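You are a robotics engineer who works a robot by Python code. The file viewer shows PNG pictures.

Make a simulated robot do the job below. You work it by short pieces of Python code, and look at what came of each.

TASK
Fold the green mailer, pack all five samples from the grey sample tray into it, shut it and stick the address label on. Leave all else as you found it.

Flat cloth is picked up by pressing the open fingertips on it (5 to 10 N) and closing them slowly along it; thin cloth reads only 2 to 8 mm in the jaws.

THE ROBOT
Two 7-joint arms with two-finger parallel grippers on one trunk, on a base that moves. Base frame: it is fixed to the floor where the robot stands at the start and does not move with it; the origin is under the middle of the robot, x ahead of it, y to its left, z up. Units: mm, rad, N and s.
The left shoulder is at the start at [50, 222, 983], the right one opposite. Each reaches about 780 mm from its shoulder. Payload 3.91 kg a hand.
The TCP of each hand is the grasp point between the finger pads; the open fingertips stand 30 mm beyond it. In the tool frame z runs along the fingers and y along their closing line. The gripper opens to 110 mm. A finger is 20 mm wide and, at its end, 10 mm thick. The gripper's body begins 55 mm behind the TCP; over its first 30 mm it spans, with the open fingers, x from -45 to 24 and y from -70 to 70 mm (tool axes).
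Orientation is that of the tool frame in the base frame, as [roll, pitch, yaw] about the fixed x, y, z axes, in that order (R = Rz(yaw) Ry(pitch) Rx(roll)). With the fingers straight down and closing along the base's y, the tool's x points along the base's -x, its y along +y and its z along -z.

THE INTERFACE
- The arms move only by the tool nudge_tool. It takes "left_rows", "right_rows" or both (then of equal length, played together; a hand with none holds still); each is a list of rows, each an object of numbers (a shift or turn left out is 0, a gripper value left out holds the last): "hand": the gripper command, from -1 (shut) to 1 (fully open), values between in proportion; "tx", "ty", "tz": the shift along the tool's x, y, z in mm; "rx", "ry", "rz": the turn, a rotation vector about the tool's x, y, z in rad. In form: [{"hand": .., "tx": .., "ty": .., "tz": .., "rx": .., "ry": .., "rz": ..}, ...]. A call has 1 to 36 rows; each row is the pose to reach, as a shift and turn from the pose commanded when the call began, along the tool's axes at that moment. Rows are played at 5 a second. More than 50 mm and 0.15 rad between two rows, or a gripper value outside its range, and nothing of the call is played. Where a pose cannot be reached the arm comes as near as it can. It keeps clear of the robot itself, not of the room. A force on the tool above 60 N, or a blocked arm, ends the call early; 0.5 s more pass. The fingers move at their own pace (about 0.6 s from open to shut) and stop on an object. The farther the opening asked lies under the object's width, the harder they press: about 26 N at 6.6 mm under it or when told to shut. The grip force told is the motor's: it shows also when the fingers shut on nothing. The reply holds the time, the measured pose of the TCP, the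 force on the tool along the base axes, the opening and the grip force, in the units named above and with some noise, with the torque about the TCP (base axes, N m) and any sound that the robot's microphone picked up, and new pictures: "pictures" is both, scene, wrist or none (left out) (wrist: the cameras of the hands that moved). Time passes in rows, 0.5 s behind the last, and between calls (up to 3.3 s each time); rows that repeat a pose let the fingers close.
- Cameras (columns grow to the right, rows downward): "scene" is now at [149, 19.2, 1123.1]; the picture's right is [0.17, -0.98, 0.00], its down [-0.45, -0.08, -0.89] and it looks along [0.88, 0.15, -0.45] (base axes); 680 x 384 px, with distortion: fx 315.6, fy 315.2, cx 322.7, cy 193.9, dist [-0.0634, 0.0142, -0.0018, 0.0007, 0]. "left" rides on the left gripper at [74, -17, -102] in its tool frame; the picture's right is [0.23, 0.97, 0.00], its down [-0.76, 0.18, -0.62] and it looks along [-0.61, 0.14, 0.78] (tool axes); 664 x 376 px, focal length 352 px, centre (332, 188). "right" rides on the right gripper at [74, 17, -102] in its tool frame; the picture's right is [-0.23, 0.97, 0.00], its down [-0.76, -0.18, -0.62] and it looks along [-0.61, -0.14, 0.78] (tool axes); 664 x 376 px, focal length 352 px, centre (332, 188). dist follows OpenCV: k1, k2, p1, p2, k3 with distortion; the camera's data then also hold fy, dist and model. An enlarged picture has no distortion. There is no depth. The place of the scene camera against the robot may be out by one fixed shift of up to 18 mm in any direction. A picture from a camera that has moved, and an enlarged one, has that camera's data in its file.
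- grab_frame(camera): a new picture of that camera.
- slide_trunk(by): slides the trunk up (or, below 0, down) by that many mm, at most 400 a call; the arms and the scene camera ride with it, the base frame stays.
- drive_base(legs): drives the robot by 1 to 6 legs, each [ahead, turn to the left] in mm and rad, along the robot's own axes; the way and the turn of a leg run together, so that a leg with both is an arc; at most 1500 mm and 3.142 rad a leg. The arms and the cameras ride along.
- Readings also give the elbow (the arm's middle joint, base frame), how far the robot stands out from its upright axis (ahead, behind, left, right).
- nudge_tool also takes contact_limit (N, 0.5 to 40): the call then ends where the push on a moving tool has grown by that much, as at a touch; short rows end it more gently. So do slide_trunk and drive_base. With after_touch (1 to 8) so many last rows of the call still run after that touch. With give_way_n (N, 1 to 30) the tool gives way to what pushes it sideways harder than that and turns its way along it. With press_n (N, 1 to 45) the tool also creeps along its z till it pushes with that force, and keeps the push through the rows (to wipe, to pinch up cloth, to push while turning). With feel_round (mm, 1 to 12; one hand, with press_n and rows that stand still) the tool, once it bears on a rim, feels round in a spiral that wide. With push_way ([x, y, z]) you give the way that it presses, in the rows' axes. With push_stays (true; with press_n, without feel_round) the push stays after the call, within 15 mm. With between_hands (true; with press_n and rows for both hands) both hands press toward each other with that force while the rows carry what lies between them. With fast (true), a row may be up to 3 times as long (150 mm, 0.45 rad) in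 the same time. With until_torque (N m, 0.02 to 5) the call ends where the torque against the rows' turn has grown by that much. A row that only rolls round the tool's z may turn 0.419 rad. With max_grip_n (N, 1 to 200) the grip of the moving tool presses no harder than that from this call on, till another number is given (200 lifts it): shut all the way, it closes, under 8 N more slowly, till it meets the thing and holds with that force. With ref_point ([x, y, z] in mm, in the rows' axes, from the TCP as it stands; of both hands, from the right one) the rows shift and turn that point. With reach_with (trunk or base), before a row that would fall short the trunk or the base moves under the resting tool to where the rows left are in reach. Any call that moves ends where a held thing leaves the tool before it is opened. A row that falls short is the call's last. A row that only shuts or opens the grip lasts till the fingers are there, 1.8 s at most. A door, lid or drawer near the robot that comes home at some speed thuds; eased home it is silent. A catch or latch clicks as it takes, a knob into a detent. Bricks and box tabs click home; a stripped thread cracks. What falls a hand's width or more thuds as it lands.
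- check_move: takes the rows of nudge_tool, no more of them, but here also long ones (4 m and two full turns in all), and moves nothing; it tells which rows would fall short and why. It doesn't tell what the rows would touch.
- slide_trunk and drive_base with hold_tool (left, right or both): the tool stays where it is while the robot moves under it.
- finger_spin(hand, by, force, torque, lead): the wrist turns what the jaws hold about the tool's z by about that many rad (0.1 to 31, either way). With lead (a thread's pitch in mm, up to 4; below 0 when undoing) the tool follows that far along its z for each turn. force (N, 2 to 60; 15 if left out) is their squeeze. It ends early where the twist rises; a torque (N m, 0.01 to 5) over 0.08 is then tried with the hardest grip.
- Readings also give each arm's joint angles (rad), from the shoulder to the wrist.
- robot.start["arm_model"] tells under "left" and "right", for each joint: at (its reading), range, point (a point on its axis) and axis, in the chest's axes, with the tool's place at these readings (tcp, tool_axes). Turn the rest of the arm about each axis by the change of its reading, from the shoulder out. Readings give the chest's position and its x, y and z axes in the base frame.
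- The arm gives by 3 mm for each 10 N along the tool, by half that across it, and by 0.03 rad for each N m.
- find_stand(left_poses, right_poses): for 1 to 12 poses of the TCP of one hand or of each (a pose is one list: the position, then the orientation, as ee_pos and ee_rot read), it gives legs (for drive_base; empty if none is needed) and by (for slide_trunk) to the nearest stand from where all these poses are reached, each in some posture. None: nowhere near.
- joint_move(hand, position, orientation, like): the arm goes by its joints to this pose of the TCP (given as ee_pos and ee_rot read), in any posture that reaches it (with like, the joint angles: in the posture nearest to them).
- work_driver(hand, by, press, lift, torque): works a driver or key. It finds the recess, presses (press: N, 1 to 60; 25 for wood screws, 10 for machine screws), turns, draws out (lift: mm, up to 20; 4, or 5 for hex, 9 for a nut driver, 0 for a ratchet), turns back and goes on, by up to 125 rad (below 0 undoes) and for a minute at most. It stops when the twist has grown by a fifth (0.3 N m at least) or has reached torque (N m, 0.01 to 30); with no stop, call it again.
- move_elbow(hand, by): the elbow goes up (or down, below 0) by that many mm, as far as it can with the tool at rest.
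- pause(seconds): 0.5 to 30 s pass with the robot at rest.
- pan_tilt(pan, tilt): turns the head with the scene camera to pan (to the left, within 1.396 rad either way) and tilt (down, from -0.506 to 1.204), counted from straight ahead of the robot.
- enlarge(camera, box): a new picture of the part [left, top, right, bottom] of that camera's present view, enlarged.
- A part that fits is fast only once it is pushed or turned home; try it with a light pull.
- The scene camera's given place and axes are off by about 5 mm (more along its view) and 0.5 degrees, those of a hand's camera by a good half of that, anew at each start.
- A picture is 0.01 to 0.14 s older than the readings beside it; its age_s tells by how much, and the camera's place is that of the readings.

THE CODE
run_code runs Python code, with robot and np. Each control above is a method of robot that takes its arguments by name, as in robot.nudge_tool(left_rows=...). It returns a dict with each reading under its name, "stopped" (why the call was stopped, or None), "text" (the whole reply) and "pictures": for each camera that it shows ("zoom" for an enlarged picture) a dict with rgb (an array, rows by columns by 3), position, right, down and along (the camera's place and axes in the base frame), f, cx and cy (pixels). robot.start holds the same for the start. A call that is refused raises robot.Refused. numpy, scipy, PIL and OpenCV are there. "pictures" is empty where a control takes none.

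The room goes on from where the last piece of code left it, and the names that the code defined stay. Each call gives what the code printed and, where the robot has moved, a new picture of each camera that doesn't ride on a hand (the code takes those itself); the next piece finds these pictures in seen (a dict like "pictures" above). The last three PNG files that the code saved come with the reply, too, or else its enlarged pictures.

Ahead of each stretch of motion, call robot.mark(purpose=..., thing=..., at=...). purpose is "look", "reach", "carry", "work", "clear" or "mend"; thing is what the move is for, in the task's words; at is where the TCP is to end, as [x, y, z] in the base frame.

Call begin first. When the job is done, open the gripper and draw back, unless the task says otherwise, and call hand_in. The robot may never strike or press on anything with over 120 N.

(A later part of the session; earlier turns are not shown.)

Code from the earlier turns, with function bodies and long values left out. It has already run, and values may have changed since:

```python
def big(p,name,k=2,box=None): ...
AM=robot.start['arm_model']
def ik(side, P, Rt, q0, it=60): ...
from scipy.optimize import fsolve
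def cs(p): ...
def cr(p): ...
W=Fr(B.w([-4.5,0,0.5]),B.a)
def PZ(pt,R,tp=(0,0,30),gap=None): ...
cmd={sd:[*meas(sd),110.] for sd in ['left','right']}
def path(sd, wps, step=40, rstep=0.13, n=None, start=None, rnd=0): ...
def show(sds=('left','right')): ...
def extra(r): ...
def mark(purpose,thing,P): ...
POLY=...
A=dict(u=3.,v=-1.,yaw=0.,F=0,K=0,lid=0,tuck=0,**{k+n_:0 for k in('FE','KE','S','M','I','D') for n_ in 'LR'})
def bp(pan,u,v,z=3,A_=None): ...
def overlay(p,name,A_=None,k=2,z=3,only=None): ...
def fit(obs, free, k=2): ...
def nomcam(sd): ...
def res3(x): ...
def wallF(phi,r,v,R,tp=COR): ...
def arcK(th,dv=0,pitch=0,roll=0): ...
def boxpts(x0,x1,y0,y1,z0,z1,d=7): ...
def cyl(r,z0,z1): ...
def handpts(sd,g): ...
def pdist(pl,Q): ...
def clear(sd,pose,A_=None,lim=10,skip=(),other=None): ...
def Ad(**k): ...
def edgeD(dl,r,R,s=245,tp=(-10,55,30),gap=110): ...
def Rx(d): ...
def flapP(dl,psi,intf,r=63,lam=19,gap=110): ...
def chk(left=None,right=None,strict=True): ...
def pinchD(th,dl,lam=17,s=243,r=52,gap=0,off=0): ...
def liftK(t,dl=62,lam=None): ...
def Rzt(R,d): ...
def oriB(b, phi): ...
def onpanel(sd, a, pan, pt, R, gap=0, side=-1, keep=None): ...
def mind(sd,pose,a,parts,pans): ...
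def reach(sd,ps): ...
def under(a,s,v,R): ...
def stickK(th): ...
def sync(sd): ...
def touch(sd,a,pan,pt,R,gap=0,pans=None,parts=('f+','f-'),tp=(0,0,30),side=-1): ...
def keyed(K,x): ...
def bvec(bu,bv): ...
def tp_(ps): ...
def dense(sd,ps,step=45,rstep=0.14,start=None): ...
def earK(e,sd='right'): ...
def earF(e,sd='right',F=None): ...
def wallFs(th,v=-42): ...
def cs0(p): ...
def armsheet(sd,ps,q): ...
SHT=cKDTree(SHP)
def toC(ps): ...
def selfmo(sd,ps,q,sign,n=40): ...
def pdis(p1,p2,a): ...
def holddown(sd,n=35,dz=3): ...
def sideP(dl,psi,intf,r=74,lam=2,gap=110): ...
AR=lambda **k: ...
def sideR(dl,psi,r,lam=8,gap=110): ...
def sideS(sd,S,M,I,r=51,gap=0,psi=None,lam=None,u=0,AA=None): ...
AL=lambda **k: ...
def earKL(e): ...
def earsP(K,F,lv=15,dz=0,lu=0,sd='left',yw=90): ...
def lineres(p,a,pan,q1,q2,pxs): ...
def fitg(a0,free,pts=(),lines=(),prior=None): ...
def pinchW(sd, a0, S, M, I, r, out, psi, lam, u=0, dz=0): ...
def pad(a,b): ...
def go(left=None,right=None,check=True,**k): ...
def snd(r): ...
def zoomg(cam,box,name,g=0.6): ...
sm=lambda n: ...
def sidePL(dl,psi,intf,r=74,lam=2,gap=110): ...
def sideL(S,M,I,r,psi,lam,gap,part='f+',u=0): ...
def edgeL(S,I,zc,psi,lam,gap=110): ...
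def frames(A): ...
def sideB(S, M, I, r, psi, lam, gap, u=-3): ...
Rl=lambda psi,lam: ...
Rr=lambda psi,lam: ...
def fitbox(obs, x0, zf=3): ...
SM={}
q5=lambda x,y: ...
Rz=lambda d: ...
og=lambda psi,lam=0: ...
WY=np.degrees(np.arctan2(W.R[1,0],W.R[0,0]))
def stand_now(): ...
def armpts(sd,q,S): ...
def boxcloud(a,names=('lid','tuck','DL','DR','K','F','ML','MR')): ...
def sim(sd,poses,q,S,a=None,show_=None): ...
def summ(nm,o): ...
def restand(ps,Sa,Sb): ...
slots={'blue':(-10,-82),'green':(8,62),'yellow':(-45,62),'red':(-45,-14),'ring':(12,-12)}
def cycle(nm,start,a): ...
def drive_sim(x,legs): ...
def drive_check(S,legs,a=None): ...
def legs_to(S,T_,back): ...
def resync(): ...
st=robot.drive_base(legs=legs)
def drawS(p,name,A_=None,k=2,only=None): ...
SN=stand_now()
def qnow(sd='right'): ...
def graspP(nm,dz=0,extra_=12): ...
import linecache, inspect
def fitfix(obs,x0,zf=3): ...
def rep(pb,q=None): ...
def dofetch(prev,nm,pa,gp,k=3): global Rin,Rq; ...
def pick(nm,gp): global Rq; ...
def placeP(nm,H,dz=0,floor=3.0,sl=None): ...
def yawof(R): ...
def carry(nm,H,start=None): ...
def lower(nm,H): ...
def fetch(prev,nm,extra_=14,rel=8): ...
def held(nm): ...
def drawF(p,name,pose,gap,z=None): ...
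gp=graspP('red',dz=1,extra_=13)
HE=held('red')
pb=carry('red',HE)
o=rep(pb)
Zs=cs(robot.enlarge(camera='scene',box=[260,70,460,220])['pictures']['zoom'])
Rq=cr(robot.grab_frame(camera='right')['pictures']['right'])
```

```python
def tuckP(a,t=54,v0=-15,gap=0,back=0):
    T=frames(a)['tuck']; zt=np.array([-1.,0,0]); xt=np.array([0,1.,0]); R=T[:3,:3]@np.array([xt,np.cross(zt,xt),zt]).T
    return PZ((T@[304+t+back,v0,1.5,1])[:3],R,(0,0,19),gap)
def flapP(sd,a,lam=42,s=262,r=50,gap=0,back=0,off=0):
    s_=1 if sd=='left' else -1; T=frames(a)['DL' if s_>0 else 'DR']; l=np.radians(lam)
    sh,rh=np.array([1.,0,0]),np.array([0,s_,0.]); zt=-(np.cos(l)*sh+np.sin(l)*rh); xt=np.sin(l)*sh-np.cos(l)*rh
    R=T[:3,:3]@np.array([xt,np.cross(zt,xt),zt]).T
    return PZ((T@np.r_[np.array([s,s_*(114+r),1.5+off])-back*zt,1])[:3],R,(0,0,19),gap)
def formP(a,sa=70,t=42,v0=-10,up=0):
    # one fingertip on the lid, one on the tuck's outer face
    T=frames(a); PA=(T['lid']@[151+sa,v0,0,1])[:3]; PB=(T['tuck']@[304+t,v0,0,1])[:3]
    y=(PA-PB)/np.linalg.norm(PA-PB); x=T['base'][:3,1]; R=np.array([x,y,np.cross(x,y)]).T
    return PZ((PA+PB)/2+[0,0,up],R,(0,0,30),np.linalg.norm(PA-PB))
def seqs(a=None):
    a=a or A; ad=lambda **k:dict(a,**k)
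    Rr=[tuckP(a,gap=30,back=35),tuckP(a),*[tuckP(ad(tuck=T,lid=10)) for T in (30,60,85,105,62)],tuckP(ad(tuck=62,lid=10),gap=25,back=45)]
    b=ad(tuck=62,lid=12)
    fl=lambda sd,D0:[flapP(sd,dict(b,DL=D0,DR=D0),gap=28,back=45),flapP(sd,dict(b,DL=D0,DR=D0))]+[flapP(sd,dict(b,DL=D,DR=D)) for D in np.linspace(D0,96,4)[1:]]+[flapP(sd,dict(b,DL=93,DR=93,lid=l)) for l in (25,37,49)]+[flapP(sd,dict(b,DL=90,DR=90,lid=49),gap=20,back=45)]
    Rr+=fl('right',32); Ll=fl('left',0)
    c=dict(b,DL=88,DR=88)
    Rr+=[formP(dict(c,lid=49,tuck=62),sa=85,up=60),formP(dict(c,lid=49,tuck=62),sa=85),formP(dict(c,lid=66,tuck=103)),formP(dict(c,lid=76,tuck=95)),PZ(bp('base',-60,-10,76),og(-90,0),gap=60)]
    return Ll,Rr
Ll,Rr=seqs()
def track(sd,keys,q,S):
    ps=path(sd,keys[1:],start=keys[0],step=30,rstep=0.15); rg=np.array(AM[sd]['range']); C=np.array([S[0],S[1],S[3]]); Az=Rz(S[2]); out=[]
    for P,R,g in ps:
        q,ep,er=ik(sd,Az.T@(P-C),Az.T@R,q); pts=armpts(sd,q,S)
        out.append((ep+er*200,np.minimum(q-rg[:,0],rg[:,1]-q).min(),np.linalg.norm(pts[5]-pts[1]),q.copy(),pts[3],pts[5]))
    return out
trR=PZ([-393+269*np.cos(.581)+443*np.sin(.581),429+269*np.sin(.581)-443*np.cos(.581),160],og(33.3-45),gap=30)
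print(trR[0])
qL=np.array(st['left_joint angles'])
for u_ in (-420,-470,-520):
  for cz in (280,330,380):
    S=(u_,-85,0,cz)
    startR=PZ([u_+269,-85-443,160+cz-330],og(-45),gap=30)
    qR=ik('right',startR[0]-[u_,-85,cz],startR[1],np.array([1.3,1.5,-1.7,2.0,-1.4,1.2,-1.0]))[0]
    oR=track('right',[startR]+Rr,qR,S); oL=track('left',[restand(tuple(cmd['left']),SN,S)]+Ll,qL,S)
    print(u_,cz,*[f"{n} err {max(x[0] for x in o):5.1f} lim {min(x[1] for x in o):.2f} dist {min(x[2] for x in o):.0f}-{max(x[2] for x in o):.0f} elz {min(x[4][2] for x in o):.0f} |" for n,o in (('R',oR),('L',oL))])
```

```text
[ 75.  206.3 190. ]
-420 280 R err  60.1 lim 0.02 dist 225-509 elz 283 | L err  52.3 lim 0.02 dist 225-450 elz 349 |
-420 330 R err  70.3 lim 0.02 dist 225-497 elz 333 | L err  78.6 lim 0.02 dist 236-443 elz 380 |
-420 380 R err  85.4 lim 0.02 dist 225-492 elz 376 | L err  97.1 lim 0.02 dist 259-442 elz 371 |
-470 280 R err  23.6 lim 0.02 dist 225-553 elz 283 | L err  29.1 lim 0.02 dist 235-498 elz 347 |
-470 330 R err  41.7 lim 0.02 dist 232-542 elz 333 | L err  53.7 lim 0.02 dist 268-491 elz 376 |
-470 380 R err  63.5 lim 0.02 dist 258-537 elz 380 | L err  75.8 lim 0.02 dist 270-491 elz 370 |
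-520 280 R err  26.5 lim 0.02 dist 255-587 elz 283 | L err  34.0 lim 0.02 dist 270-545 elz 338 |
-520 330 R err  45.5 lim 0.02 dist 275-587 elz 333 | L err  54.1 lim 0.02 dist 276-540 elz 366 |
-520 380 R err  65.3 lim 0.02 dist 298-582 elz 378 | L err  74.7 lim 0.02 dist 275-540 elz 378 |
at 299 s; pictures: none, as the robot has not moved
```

```python
def keyrep(sd,keys,q,S,vb=True):
    rg=np.array(AM[sd]['range']); worst=0
    for i in range(1,len(keys)):
        o=track(sd,keys[i-1:i+1],q,S); q=o[-1][3]; worst=max(worst,max(x[0] for x in o))
        if vb: print(i-1,(keys[i][0]+keys[i][1]@[0,0,30]).round(),'ax',keys[i][1][:,2].round(2),f"err {max(x[0] for x in o):.0f} d {o[-1][2]:.0f}",q.round(2),'el',o[-1][4].round(),'wr',o[-1][5].round())
    return worst,q
np.set_printoptions(linewidth=200)
u_,cz=-490,240; S=(u_,-85,0,cz)
startR=PZ([u_+269,-85-443,160],og(-45),gap=30)
qR=ik('right',startR[0]-[u_,-85,cz],startR[1],np.array([1.3,1.5,-1.7,2.0,-1.4,1.2,-1.0]))[0]
keyrep('right',[startR]+Rr,qR,S); keyrep('left',[restand(tuple(cmd['left']),SN,S)]+Ll,qL,S)
```

```text
0 [  52. -101.  301.] ax [ 0.2 -0.  -1. ] err 275 d 496 [-0.9  2.5  1.4  1.3 -1.2  1.6 -0.4] el [-231. -458.  391.] wr [ -19. -297.  502.]
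1 [  58. -101.  267.] ax [ 0.2 -0.  -1. ] err 271 d 490 [-1.   2.5  1.4  1.3 -1.2  1.5 -0.3] el [-228. -458.  386.] wr [ -18. -289.  488.]
2 [  53. -101.  261.] ax [ 0.6 -0.  -0.8] err 244 d 422 [-1.1  2.5  1.6  1.7 -1.7  1.5 -0.2] el [-211. -458.  358.] wr [ -80. -213.  439.]
3 [  39. -101.  244.] ax [ 0.9 -0.  -0.4] err 161 d 318 [-1.1  2.5  1.5  2.1 -2.4  1.4  0. ] el [-206. -458.  347.] wr [-169. -172.  335.]
4 [  35. -101.  225.] ax [ 1. -0.  0.] err 99 d 283 [-1.1  2.5  1.2  2.3 -2.8  1.5  0.3] el [-205. -459.  343.] wr [-189. -180.  269.]
5 [  38. -101.  211.] ax [ 0.9 -0.   0.4] err 182 d 278 [-1.1  2.5  1.3  2.3 -2.8  1.6  0.2] el [-205. -458.  345.] wr [-198. -177.  281.]
6 [  38. -101.  242.] ax [ 0.9 -0.  -0.4] err 149 d 314 [-1.1  2.5  1.4  2.1 -2.4  1.4  0.1] el [-206. -458.  347.] wr [-171. -172.  328.]
7 [  -4. -100.  259.] ax [ 0.9 -0.  -0.4] err 74 d 290 [-1.1  2.5  1.6  2.2 -2.3  1.5  0.1] el [-207. -458.  349.] wr [-207. -169.  343.]
8 [  34. -261.  203.] ax [ 0.5  0.6 -0.7] err 42 d 397 [-1.1  2.1  1.4  1.8 -1.2  0.9 -0.3] el [-293. -558.  305.] wr [ -68. -384.  355.]
9 [  55. -236.  173.] ax [ 0.5  0.6 -0.7] err 0 d 405 [-1.1  2.2  1.3  1.8 -1.2  0.8 -0.3] el [-271. -542.  313.] wr [ -47. -359.  324.]
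10 [  44. -225.  171.] ax [ 0.6  0.4 -0.7] err 0 d 351 [-0.9  2.2  1.1  2.  -1.7  0.7  0.6] el [-277. -535.  344.] wr [ -98. -311.  317.]
11 [  37. -211.  170.] ax [ 0.7  0.2 -0.7] err 0 d 327 [-0.9  2.4  1.1  2.1 -2.   1.   1.3] el [-252. -501.  367.] wr [-127. -247.  312.]
12 [  36. -195.  170.] ax [ 0.8 -0.1 -0.6] err 4 d 340 [-1.1  2.5  1.3  2.  -2.1  1.4  1.6] el [-205. -458.  345.] wr [-132. -181.  312.]
13 [  16. -197.  155.] ax [ 0.9 -0.1 -0.5] err 0 d 287 [-1.1  2.5  1.2  2.3 -2.5  1.5  1.9] el [-205. -460.  342.] wr [-180. -186.  255.]
14 [   1. -197.  137.] ax [ 1.  -0.1 -0.3] err 23 d 254 [-1.1  2.5  1.   2.4 -2.8  1.6  2.1] el [-204. -461.  339.] wr [-211. -205.  204.]
15 [ -11. -197.  117.] ax [ 1.  -0.1 -0.1] err 83 d 240 [-1.1  2.5  1.   2.4 -2.8  1.6  2.1] el [-204. -461.  339.] wr [-225. -206.  204.]
16 [ -56. -198.  119.] ax [ 1.  -0.  -0.1] err 89 d 225 [-1.1  2.5  1.   2.5 -2.8  1.7  2.1] el [-204. -460.  339.] wr [-242. -207.  206.]
17 [-10. -95. 213.] ax [-0.4  0.  -0.9] err 177 d 445 [-1.1  2.5  1.5  1.6 -0.9  1.7 -0.5] el [-206. -458.  348.] wr [ -31. -234.  399.]
18 [-10. -95. 153.] ax [-0.4  0.  -0.9] err 173 d 435 [-1.1  2.5  1.3  1.6 -0.9  1.5 -0.5] el [-205. -458.  345.] wr [ -29. -230.  357.]
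19 [-10. -95. 107.] ax [ 0. -0. -1.] err 153 d 392 [-1.1  2.5  1.3  1.8 -1.3  1.3 -0.4] el [-205. -458.  345.] wr [ -72. -202.  328.]
20 [-17. -95.  89.] ax [ 0.2 -0.  -1. ] err 109 d 369 [-1.1  2.5  1.3  1.9 -1.4  1.2 -0.3] el [-205. -458.  344.] wr [ -96. -193.  310.]
21 [-50. -94.  76.] ax [ 0.  0. -1.] err 113 d 370 [-1.1  2.5  1.3  1.9 -1.3  1.2 -0.3] el [-205. -458.  344.] wr [ -93. -195.  304.]
0 [ 79. 100. 209.] ax [ 0.1 -0.7 -0.7] err 0 d 527 [ 2.   0.7 -1.9  1.1 -0.6  1.4 -1.4] el [-219.  316.  330.] wr [ 59. 248. 371.]
1 [ 83.  70. 176.] ax [ 0.1 -0.7 -0.7] err 0 d 518 [ 1.9  0.7 -1.9  1.1 -0.6  1.3 -1.3] el [-210.  310.  319.] wr [ 63. 218. 338.]
2 [ 60.  64. 173.] ax [ 0.4 -0.6 -0.7] err 0 d 415 [ 2.2  0.9 -2.2  1.7 -0.9  0.7 -0.5] el [-272.  357.  351.] wr [-37. 191. 324.]
3 [ 44.  47. 170.] ax [ 0.7 -0.3 -0.7] err 0 d 341 [ 2.6  0.6 -2.5  2.  -1.8  0.4  1.1] el [-289.  301.  439.] wr [-108.  114.  314.]
4 [ 40.  24. 170.] ax [ 0.8  0.1 -0.6] err 0 d 344 [ 2.5  0.3 -2.4  2.  -1.9  0.9  1.9] el [-255.  227.  456.] wr [-128.   11.  311.]
5 [ 20.  26. 155.] ax [ 0.9  0.  -0.5] err 0 d 288 [ 2.4  0.3 -2.4  2.2 -2.4  1.1  2.3] el [-246.  225.  449.] wr [-176.   22.  255.]
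6 [  4.  27. 137.] ax [ 1.   0.  -0.3] err 0 d 263 [ 2.3  0.3 -2.5  2.4 -2.7  1.4  2.5] el [-212.  201.  421.] wr [-208.   23.  194.]
7 [ -7.  27. 117.] ax [ 1.   0.  -0.1] err 12 d 268 [ 2.1  0.1 -2.5  2.3 -2.8  1.8  2.7] el [-177.  155.  380.] wr [-228.   13.  134.]
8 [-52.  30. 119.] ax [ 1.  -0.  -0.1] err 12 d 227 [ 2.1  0.1 -2.5  2.5 -2.8  1.9  2.7] el [-176.  145.  379.] wr [-273.   24.  136.]
at 299 s; pictures: none, as the robot has not moved
```

```python
def travelR(x=269,y=-443,z=160,yaw=-45,lam=0):
    c,s=np.cos(np.radians(SN[2])),np.sin(np.radians(SN[2]))
    return PZ([SN[0]+x*c-y*s,SN[1]+x*s+y*c,z],og(SN[2]+yaw,lam),gap=30)
cR=tuple(cmd['right']); t0=cR[0]+cR[1]@[0,0,30]
trR=travelR()
ret=[cR,PZ([t0[0],t0[1],92],cR[1],gap=39),PZ([-30,60,130],og(-70),gap=30),trR]
w,qT=keyrep('right',ret,qnow(),SN)
u_,cz=-490,260; S=(u_,-85,0,cz)
keyrep('right',[restand(trR,SN,S)]+Rr,qT,S)
```

```text
0 [-31. -95.  92.] ax [-0.  0. -1.] err 0 d 418 [ 1.2  2.5 -1.7  1.7 -1.3  1.2 -1.8] el [-287.  -10.  411.] wr [-30. -96. 312.]
1 [-30.  60. 130.] ax [ 0.  0. -1.] err 0 d 291 [ 1.1  2.5 -1.4  2.2 -1.3  1.2 -1.6] el [-298.    3.  440.] wr [-30.  60. 350.]
2 [ 75. 207. 160.] ax [ 0.  0. -1.] err 0 d 315 [ 1.   1.9 -0.9  2.1 -1.4  1.5 -2.1] el [-124.   -2.  385.] wr [ 75. 207. 380.]
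0 [  52. -101.  301.] ax [ 0.2 -0.  -1. ] err 0 d 560 [ 2.  -0.  -1.3  0.7 -1.6  1.9 -0.8] el [-169. -279.  382.] wr [  12. -100.  517.]
1 [  58. -101.  267.] ax [ 0.2 -0.  -1. ] err 0 d 550 [ 1.9  0.  -1.3  0.8 -1.7  1.9 -0.7] el [-160. -292.  361.] wr [  19. -100.  483.]
2 [  53. -101.  261.] ax [ 0.6 -0.  -0.8] err 0 d 456 [ 1.9  0.2 -1.4  1.5 -1.9  1.7 -0.3] el [-160. -360.  349.] wr [-76. -99. 439.]
3 [  39. -101.  244.] ax [ 0.9 -0.  -0.4] err 0 d 356 [ 1.8  0.3 -1.6  2.  -2.5  1.6  0.1] el [-162. -386.  334.] wr [-162.  -97.  333.]
4 [  35. -101.  225.] ax [ 1. -0.  0.] err 0 d 333 [ 2.   0.2 -2.1  2.1 -2.8  1.7  0.6] el [-168. -338.  379.] wr [-185.  -97.  222.]
5 [  38. -101.  211.] ax [ 0.9 -0.   0.4] err 0 d 367 [ 2.1 -0.2 -2.5  1.9 -2.8  1.9  1.1] el [-181. -231.  387.] wr [-168.  -97.  132.]
6 [  38. -101.  242.] ax [ 0.9 -0.  -0.4] err 0 d 351 [ 2.4  0.1 -2.2  2.  -2.2  1.2  0.5] el [-237. -332.  477.] wr [-166.  -97.  325.]
7 [  -4. -100.  259.] ax [ 0.9 -0.  -0.4] err 0 d 324 [ 2.5  0.1 -2.1  2.1 -2.1  1.2  0.5] el [-258. -336.  494.] wr [-207.  -96.  342.]
8 [  34. -261.  203.] ax [ 0.5  0.6 -0.7] err 0 d 391 [ 2.2  1.  -2.1  1.8 -1.1  0.8 -0.4] el [-301. -555.  351.] wr [ -68. -384.  355.]
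9 [  55. -236.  173.] ax [ 0.5  0.6 -0.7] err 0 d 401 [ 2.1  0.9 -2.1  1.8 -1.1  0.7 -0.4] el [-273. -537.  352.] wr [ -47. -359.  324.]
10 [  44. -225.  171.] ax [ 0.6  0.4 -0.7] err 0 d 347 [ 2.4  0.8 -2.4  2.  -1.7  0.5  0.7] el [-282. -513.  408.] wr [ -98. -311.  317.]
11 [  37. -211.  170.] ax [ 0.7  0.2 -0.7] err 0 d 323 [ 2.4  0.7 -2.3  2.1 -2.1  0.8  1.4] el [-258. -480.  421.] wr [-127. -247.  312.]
12 [  36. -195.  170.] ax [ 0.8 -0.1 -0.6] err 0 d 339 [ 2.3  0.4 -2.2  2.  -2.   1.1  1.9] el [-226. -420.  435.] wr [-131. -177.  311.]
13 [  16. -197.  155.] ax [ 0.9 -0.1 -0.5] err 0 d 287 [ 2.3  0.4 -2.3  2.3 -2.5  1.3  2.2] el [-217. -416.  425.] wr [-180. -186.  255.]
14 [   1. -197.  137.] ax [ 1.  -0.1 -0.3] err 0 d 267 [ 2.1  0.3 -2.4  2.3 -2.8  1.6  2.4] el [-188. -389.  398.] wr [-212. -185.  194.]
15 [ -11. -197.  117.] ax [ 1.  -0.1 -0.1] err 10 d 277 [ 2.   0.1 -2.5  2.3 -2.8  1.9  2.7] el [-165. -318.  376.] wr [-231. -177.  133.]
16 [ -56. -198.  119.] ax [ 1.  -0.  -0.1] err 10 d 239 [ 2.   0.  -2.5  2.4 -2.8  2.   2.7] el [-164. -308.  373.] wr [-275. -187.  136.]
17 [-10. -95. 213.] ax [-0.4  0.  -0.9] err 14 d 576 [ 2.  -0.1 -2.1  0.5 -0.6  2.  -0.9] el [-171. -245.  373.] wr [ 72. -96. 417.]
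18 [-10. -95. 153.] ax [-0.4  0.  -0.9] err 0 d 563 [ 1.9 -0.1 -2.1  0.7 -0.7  1.8 -0.8] el [-162. -265.  358.] wr [ 73. -96. 357.]
19 [-10. -95. 107.] ax [ 0. -0. -1.] err 0 d 478 [ 2.1  0.1 -2.2  1.4 -0.9  1.2 -0.6] el [-183. -316.  410.] wr [-17. -95. 327.]
20 [-17. -95.  89.] ax [ 0.2 -0.  -1. ] err 0 d 441 [ 2.2  0.1 -2.2  1.6 -1.   1.  -0.4] el [-194. -316.  428.] wr [-56. -94. 305.]
21 [-50. -94.  76.] ax [ 0.  0. -1.] err 0 d 446 [ 2.1  0.1 -2.2  1.6 -0.9  1.1 -0.5] el [-184. -322.  412.] wr [-50. -94. 296.]
at 299 s; pictures: none, as the robot has not moved
```

```python
import functools
flapP.__defaults__=(36,262,50,0,0,0)
def seqs(a=None):
    a=a or A; ad=lambda **k:dict(a,**k)
    Rr=[tuckP(a,gap=30,back=30),tuckP(a),*[tuckP(ad(tuck=T,lid=8)) for T in (30,60,85,105,62)],tuckP(ad(tuck=62,lid=8),gap=25,back=40)]
    b=ad(tuck=62,lid=12)
    fl=lambda sd,D0:[flapP(sd,dict(b,DL=D0,DR=D0),gap=28,back=45),flapP(sd,dict(b,DL=D0,DR=D0))]+[flapP(sd,dict(b,DL=D,DR=D)) for D in np.linspace(D0,96,4)[1:]]+[flapP(sd,dict(b,DL=93,DR=93,lid=l)) for l in (25,37,48)]+[flapP(sd,dict(b,DL=90,DR=90,lid=48),gap=20,back=35)]
    Rr+=fl('right',32); Ll=fl('left',0)
    c=dict(b,DL=88,DR=88)
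    Rr+=[formP(dict(c,lid=49,tuck=62),sa=95,up=45),formP(dict(c,lid=49,tuck=62),sa=95),formP(dict(c,lid=66,tuck=103)),formP(dict(c,lid=76,tuck=95)),PZ(bp('base',-60,-10,76),og(-90,0),gap=60)]
    return Ll,Rr
Ll,Rr=seqs()
for u_ in (-460,-480,-500,-520):
  for cz in (220,260,300,330):
    S=(u_,-85,0,cz)
    oR=track('right',[restand(trR,SN,S)]+Rr,qT,S); oL=track('left',[restand(tuple(cmd['left']),SN,S)]+Ll,qL,S)
    print(u_,cz,*[f"{n} err {max(x[0] for x in o):5.1f} lim {min(x[1] for x in o):.2f} dist {min(x[2] for x in o):.0f}-{max(x[2] for x in o):.0f} elz {min(x[4][2] for x in o):.0f} |" for n,o in (('R',oR),('L',oL))])
```

```text
-460 220 R err  36.1 lim 0.02 dist 225-547 elz 205 | L err  34.0 lim 0.02 dist 225-502 elz 294 |
-460 260 R err  25.7 lim 0.02 dist 225-535 elz 236 | L err  16.8 lim 0.02 dist 225-490 elz 333 |
-460 300 R err  13.1 lim 0.02 dist 225-526 elz 270 | L err  15.0 lim 0.02 dist 232-482 elz 370 |
-460 330 R err  20.0 lim 0.02 dist 229-520 elz 295 | L err  27.9 lim 0.02 dist 250-478 elz 388 |
-480 220 R err  17.8 lim 0.02 dist 225-567 elz 204 | L err  16.2 lim 0.02 dist 225-520 elz 294 |
-480 260 R err   7.1 lim 0.02 dist 225-552 elz 235 | L err   3.1 lim 0.02 dist 225-509 elz 333 |
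-480 300 R err  11.5 lim 0.02 dist 232-543 elz 270 | L err  18.8 lim 0.02 dist 246-501 elz 368 |
-480 330 R err  23.2 lim 0.02 dist 245-539 elz 295 | L err  31.2 lim 0.02 dist 264-497 elz 385 |
-500 220 R err   0.7 lim 0.02 dist 226-585 elz 203 | L err   0.3 lim 0.02 dist 227-536 elz 294 |
-500 260 R err   0.3 lim 0.02 dist 235-570 elz 235 | L err   7.2 lim 0.02 dist 241-528 elz 333 |
-500 300 R err  14.2 lim 0.02 dist 249-561 elz 268 | L err  22.4 lim 0.02 dist 261-521 elz 365 |
-500 330 R err  25.8 lim 0.02 dist 262-557 elz 294 | L err  34.1 lim 0.02 dist 274-517 elz 382 |
-520 220 R err 391.3 lim 0.02 dist 313-586 elz 155 | L err   0.2 lim 0.02 dist 244-557 elz 294 |
-520 260 R err   2.7 lim 0.02 dist 253-585 elz 234 | L err  10.7 lim 0.02 dist 258-546 elz 333 |
-520 300 R err  17.0 lim 0.02 dist 267-580 elz 267 | L err  25.4 lim 0.02 dist 276-540 elz 360 |
-520 330 R err  28.2 lim 0.02 dist 279-575 elz 293 | L err  36.7 lim 0.02 dist 275-536 elz 377 |
at 299 s; pictures: none, as the robot has not moved
```

```python
allsrc={i:''.join(linecache.getlines(f'code{i}')) for i in range(1,200)}
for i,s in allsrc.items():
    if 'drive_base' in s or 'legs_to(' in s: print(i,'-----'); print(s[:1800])
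print(W.l([0,0,859]),WY)
```

```text
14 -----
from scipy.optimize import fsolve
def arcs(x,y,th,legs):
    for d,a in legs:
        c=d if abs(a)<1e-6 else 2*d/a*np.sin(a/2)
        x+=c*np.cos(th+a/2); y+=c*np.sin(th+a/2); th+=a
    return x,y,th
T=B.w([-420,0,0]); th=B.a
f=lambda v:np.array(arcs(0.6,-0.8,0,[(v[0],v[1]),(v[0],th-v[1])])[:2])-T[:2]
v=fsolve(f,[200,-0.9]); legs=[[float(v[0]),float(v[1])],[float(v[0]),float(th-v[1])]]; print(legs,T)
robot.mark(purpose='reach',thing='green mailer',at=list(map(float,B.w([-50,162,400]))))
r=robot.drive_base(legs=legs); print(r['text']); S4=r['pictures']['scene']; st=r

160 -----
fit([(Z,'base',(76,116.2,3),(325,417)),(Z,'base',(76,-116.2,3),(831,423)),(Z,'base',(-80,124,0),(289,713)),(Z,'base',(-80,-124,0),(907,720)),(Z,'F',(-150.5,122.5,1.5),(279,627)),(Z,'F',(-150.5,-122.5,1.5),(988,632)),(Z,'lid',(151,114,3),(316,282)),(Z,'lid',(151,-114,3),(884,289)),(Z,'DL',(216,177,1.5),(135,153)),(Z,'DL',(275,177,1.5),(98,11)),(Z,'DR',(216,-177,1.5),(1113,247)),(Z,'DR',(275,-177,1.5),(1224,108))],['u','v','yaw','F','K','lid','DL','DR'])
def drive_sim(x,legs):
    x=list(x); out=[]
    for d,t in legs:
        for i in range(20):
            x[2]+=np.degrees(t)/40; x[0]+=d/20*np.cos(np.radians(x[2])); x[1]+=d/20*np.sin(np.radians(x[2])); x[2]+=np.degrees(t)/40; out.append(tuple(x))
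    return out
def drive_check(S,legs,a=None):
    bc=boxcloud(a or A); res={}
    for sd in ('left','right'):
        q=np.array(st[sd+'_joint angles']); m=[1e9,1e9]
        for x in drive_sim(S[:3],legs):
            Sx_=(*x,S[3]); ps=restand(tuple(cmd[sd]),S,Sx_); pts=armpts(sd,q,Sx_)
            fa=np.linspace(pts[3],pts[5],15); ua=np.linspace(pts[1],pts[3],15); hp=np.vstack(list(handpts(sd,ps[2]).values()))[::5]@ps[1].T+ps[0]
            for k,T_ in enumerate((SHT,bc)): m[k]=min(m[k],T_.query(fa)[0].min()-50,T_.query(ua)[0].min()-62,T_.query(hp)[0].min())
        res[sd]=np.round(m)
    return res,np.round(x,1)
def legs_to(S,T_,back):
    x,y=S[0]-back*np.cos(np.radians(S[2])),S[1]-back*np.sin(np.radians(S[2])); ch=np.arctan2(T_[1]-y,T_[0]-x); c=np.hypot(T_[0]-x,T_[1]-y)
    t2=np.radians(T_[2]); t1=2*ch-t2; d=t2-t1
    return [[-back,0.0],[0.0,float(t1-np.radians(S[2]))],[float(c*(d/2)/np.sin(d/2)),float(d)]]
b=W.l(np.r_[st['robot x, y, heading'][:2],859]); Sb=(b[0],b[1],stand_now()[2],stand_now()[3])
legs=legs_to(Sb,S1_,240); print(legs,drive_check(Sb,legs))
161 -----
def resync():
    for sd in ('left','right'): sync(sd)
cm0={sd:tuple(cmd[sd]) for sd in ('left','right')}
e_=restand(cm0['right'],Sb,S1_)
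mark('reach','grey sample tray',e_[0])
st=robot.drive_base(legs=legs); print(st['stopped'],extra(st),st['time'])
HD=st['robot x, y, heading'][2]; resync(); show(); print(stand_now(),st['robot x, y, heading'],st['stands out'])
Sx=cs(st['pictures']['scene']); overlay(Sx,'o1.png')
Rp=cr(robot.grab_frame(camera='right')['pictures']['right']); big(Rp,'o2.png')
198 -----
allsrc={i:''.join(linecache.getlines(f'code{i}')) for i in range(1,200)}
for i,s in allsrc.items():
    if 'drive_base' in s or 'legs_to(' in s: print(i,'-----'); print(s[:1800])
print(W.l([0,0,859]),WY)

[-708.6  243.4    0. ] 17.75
at 299 s; pictures: none, as the robot has not moved
```

```python
trR=travelR(230,-440,190,yaw=-75)
g_=st['right_finger_gap']+5
pr=[(cR[0],cR[1],g_)]+path('right',[PZ([t0[0],t0[1],45],cR[1],gap=g_),PZ([t0[0],t0[1]+3,92],cR[1],gap=g_),PZ([-35,20,140],og(-80),gap=32),trR],start=(cR[0],cR[1],g_),rnd=0.7)
o=rep(pr); print(chk(right=pr,strict=False))
b=W.l(np.r_[st['robot x, y, heading'][:2],859]); Sb2=(b[0],b[1],SN[2],SN[3]); print(Sb2,SN)
TG=(-500,-85,0)
def two(v,th):
    return [[float(v[0]),float(np.radians(th-Sb2[2]))],[float(v[1]),float(np.radians(TG[2]-th))]]
for th in (75,85,95,105):
    v=fsolve(lambda v:np.array(drive_sim(Sb2[:3],two(v,th))[-1][:2])-TG[:2],[-600,200]); L_=two(v,th); ds=drive_sim(Sb2[:3],L_)
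    print(th,np.round(L_,2).tolist(),np.round(ds[19]))
```

```text
12         err   0.3 sheet  120 box   36 hbox    5 lim 0.02 zmin  178 elbow [-161.  -16.  374.] q [1.25, 2.0, -1.04, 2.23, -1.32, 1.68, -1.55]
174/44/5 174/38/10 174/36/15 174/44/33 174/52/32 174/61/30 174/66/24 174/74/37 174/89/49 162/109/62 139/121/79 120/122/91
True
(np.float64(-396.9291947799505), np.float64(434.88372190543134), np.float64(33.30053954615635), np.float64(330.29999999999995)) (np.float64(-393.1961938179175), np.float64(429.4888443519126), np.float64(33.30053954615635), np.float64(330.29999999999995))
75 [[-1247.78, 0.73], [828.84, -1.31]] [-1112.  -554.    75.]
85 [[-1132.65, 0.9], [682.31, -1.48]] [-958. -505.   85.]
95 [[-1008.5, 1.08], [525.4, -1.66]] [-816. -430.   95.]
105 [[-875.01, 1.25], [357.47, -1.83]] [-688. -331.  105.]
at 299 s; pictures: scene
```

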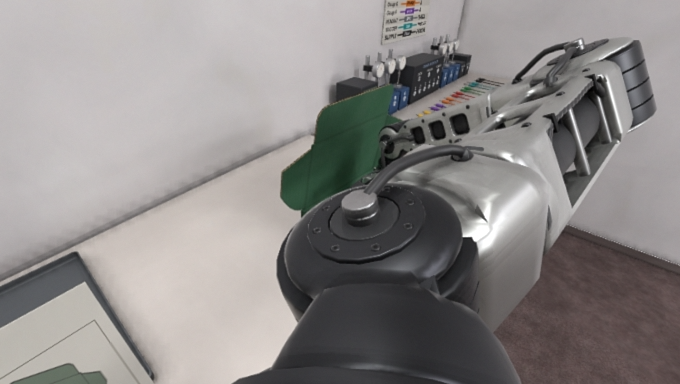

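```python
def dcheck(S,legs,arms,a=None):
    bc=boxcloud(a or A); res={}
    for sd,(ps0,q) in arms.items():
        m=[1e9,1e9]
        for x in drive_sim(S[:3],legs):
            Sx_=(*x,S[3]); ps=restand(ps0,S,Sx_); pts=armpts(sd,q,Sx_)
            fa=np.linspace(pts[3],pts[5],15); ua=np.linspace(pts[1],pts[3],15); hp=np.vstack(list(handpts(sd,ps[2]).values()))[::5]@ps[1].T+ps[0]
            for k,T_ in enumerate((SHT,bc)): m[k]=min(m[k],T_.query(fa)[0].min()-50,T_.query(ua)[0].min()-62,T_.query(hp)[0].min())
        res[sd]=np.round(m)
    return res,np.round(x,1)
def legs_back(S,T_,fw):
    x,y=T_[0]-fw*np.cos(np.radians(T_[2])),T_[1]-fw*np.sin(np.radians(T_[2])); ch=np.arctan2(S[1]-y,S[0]-x); c=np.hypot(S[0]-x,S[1]-y)
    t2=np.radians(S[2]); t1=2*ch-t2; d=t1-t2
    return [[float(-c*(d/2)/np.sin(d/2)),float(d)],[0.0,float(np.radians(T_[2])-t1)],[float(fw),0.0]]
arms={'right':(trR,o[-1]['q']),'left':(tuple(cmd['left']),qL)}
for fw in (60,100,140,180):
    L_=legs_back(Sb2,(-506,-85,0),fw); print(fw,np.round(L_,2).tolist(),dcheck(Sb2,L_,arms))
```

```text
60 [[-590.54, 1.35], [0.0, -1.93], [60.0, 0.0]] ({'right': array([53., 70.]), 'left': array([169., 187.])}, array([-506. ,  -85.1,    0. ]))
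100 [[-596.33, 1.21], [0.0, -1.8], [100.0, 0.0]] ({'right': array([ 80., 104.]), 'left': array([167., 187.])}, array([-506. ,  -85.1,    0. ]))
140 [[-605.78, 1.09], [0.0, -1.67], [140.0, 0.0]] ({'right': array([106., 102.]), 'left': array([166., 187.])}, array([-506. ,  -85.1,   -0. ]))
180 [[-618.53, 0.96], [0.0, -1.55], [180.0, 0.0]] ({'right': array([124., 101.]), 'left': array([165., 187.])}, array([-506. ,  -85.1,    0. ]))
at 299 s; pictures: none, as the robot has not moved
```

```python
del SM['red']
mark('clear','red sample',trR[0])
r=go(right=pr[:4],quiet=True)
Rin=cr(robot.grab_frame(camera='right')['pictures']['right']); big(Rin,'a.png')
if not r['stopped']: r=go(right=pr[4:])
legs=legs_back(Sb2,(-506,-85,0),120); print(legs,drive_check(Sb2,legs),st['stands out'])
```

```text
t 302.9 stopped: None []
 left: tip [-280.4  772.   166.9] cmd-meas [-0.1  0.1  0.2] ang 0.0 F [ 0.2  0.5 -0.1] gap 34.3 grip 0.1 elbow [-522.   927.2  400.9]
 right: tip [ 37.5 188.3 190.4] cmd-meas [ 3.2 -0.4 -0.4] ang 0.4 F [ 0.5 -0.1 -0.2] gap 31.0 grip 0.1 elbow [-169.6  -12.8  400.9]
[[-600.6186303711114, 1.149133313171924], [0.0, -1.7303373709429306], [120.0, 0.0]] ({'left': array([167., 187.]), 'right': array([ 93., 103.])}, array([-506. ,  -85.1,   -0. ])) [329.0, 293.0, 548.0, 557.0]
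at 303 s; pictures: scene, a.png
```

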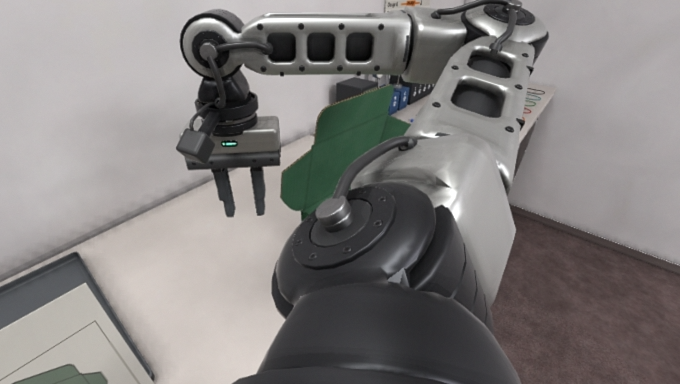

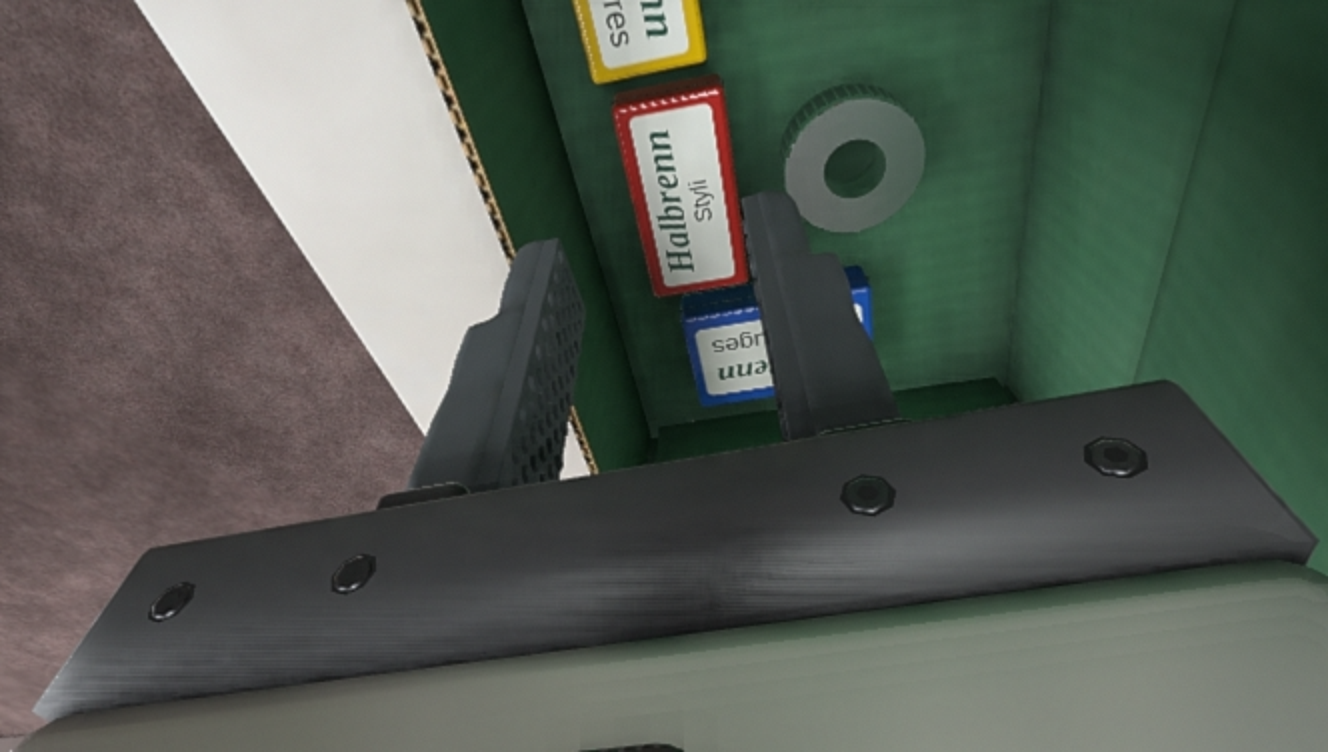

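```python
mark('reach','green mailer',restand(tuple(cmd['right']),SN,(-500,-85,0,330))[0])
r=robot.pan_tilt(pan=0.0,tilt=0.55)
st=robot.drive_base(legs=legs); print(st['stopped'],extra(st),st['time'])
HD=st['robot x, y, heading'][2]; resync(); show(); SF=stand_now(); print(SF,st['stands out'])
Sx=cs(st['pictures']['scene']); overlay(Sx,'a.png',A)
```

```text
None ['cut short: leg 1'] 313.7
 left: tip [-223.5  127.4  167. ] cmd-meas [ 0.2 -0.2  0. ] ang 0.0 F [-0.4  0.4  0. ] gap 34.3 grip 0.1 elbow [-335.   386.6  402.9]
 right: tip [-282.  -535.1  191.5] cmd-meas [ 0.1 -0.2 -0.5] ang 0.0 F [-0.3  0.4  1. ] gap 31.0 grip 0.1 elbow [-563.9 -587.8  402.2]
(np.float64(-507.9967614871099), np.float64(-94.13946815881401), np.float64(-0.446674587049138), np.float64(329.5)) [330.0, 293.0, 548.0, 557.0]
at 314 s; pictures: scene, a.png
```

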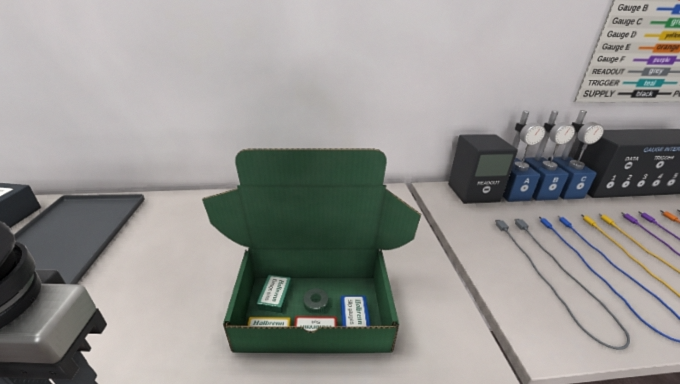

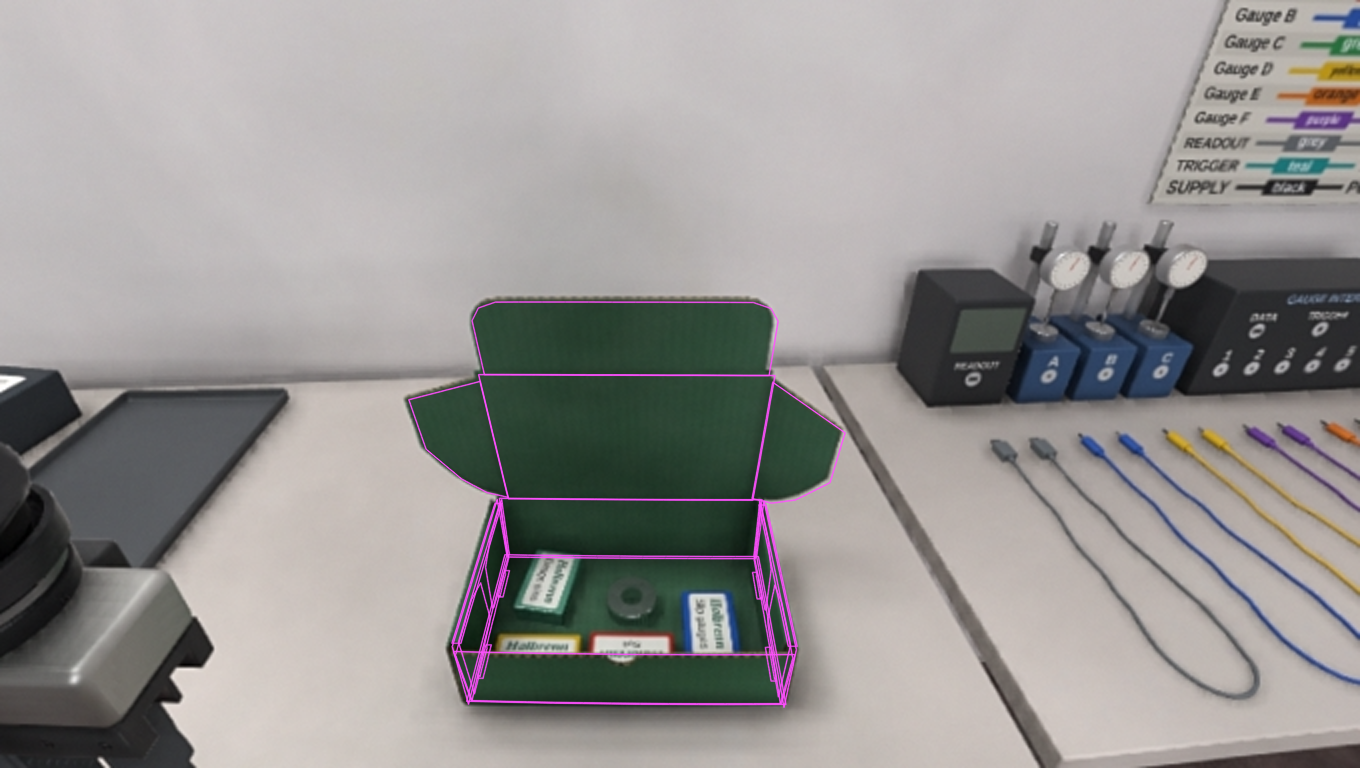

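```python
print(st['text'])
Z=cs(robot.enlarge(camera='scene',box=[180,135,460,365])['pictures']['zoom']); overlay(Z,'a.png',A)
```

```text
time: 313.7
left_ee_pos: [497.6, 37.3, 1056.0]
left_ee_rot: [3.137, -0.004, -2.839]
left_contact_force: [-0.5, 0.3, 0.0]
left_wrist_torque: [0.02, -0.01, 0.03]
left_finger_gap: 34.3
left_grasp_force: 0.1
left_joint angles: [2.161, 1.152, -1.957, 2.428, -1.297, 1.508, -1.92]
left_elbow: [312.2, 250.3, 1261.9]
right_ee_pos: [643.6, -611.3, 1080.5]
right_ee_rot: [3.14, 0.004, 2.141]
right_contact_force: [-0.4, 0.3, 1.0]
right_wrist_torque: [-0.01, -0.01, -0.02]
right_finger_gap: 31.0
right_grasp_force: 0.1
right_joint angles: [1.061, 2.054, -0.911, 2.234, -1.272, 1.581, -1.578]
right_elbow: [391.3, -747.5, 1261.2]
trunk travel left (down, up): [-431.0, 52.0]
robot x, y, heading: [293.3, -262.3, 0.302]
stands out: [330.0, 293.0, 548.0, 557.0]
chest position: [294.0, -260.3, 1188.5]
chest axes: [[0.9546, 0.298, 0.0003], [-0.298, 0.9546, 0.0], [-0.0003, -0.0001, 1.0]]
head pan, tilt: [0.0, 0.548]
cut short: leg 1
at 314 s; pictures: a.png
```

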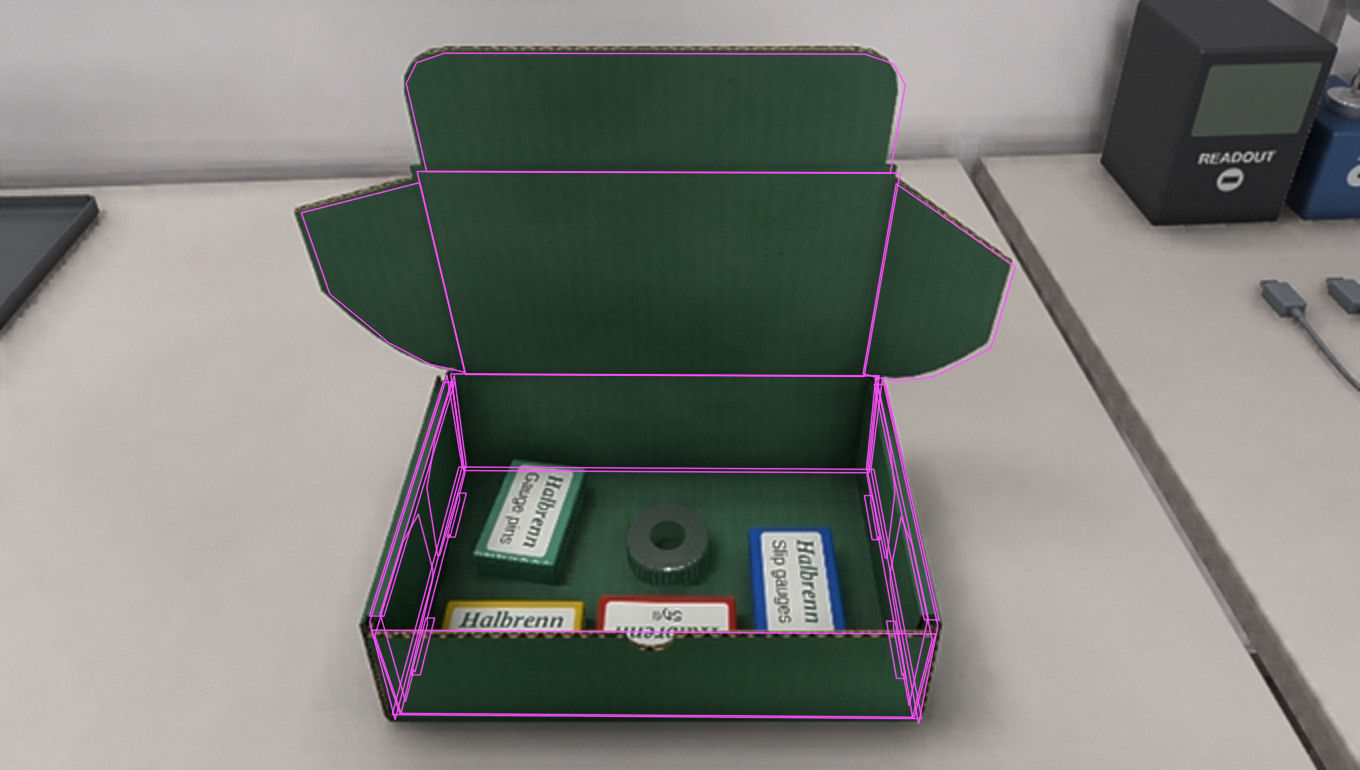

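```python
fit([(Z,'base',(-80,124,0),(388,719)),(Z,'base',(-80,-124,0),(917,722)),(Z,'F',(-150.5,122.5,1.5),(366,632)),(Z,'F',(-150.5,-122.5,1.5),(934,635)),(Z,'lid',(151,114,3),(460,374)),(Z,'lid',(151,-114,3),(864,376)),(Z,'DL',(216,177,1.5),(322,291)),(Z,'DL',(275,177,1.5),(295,210)),(Z,'DR',(216,-177,1.5),(989,347)),(Z,'DR',(275,-177,1.5),(1011,262)),(Z,'lid',(304,114,1.5),(411,168)),(Z,'lid',(304,-114,1.5),(897,170)),(Z,'tuck',(371,90,1.5),(440,48)),(Z,'tuck',(371,-90,1.5),(860,49))],['u','v','yaw','F','K','lid','DL','DR'])
overlay(Z,'a.png',A)
Ll,Rr=seqs()
qR=qnow(); qL=np.array(st['left_joint angles'])
for cz in (225,240,255,270):
    S=(*SF[:3],cz)
    oR=track('right',[restand(tuple(cmd['right']),SF,S)]+Rr,qR,S); oL=track('left',[restand(tuple(cmd['left']),SF,S)]+Ll,qL,S)
    print(cz,*[f"{n} err {max(x[0] for x in o):5.1f} lim {min(x[1] for x in o):.2f} dist {min(x[2] for x in o):.0f}-{max(x[2] for x in o):.0f} elz {min(x[4][2] for x in o):.0f} |" for n,o in (('R',oR),('L',oL))])
```

```text
{'u': 11.3, 'v': -83.4, 'yaw': -0.9, 'F': 84.8, 'K': 87.9, 'lid': 11.8, 'DL': -1.9, 'DR': 31.9} res [ 1.9  0.4 -1.6  0.3  0.2  0.3 -1.2  0.   0.4  1.  -1.8  0.7  1.7  0.9  1.   0.3 -0.5 -0.6  0.4  0.5  0.9  0.2 -1.1 -0.4  0.2  0.4 -0.5  0.1]
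225 R err   8.8 lim 0.02 dist 238-583 elz 220 | L err   8.5 lim 0.02 dist 229-533 elz 299 |
240 R err   0.3 lim 0.02 dist 242-587 elz 233 | L err  14.0 lim 0.02 dist 235-529 elz 313 |
255 R err   0.3 lim 0.02 dist 246-579 elz 249 | L err  19.6 lim 0.02 dist 242-525 elz 328 |
270 R err   3.6 lim 0.02 dist 250-572 elz 264 | L err  25.2 lim 0.02 dist 249-521 elz 342 |
at 314 s; pictures: a.png
```

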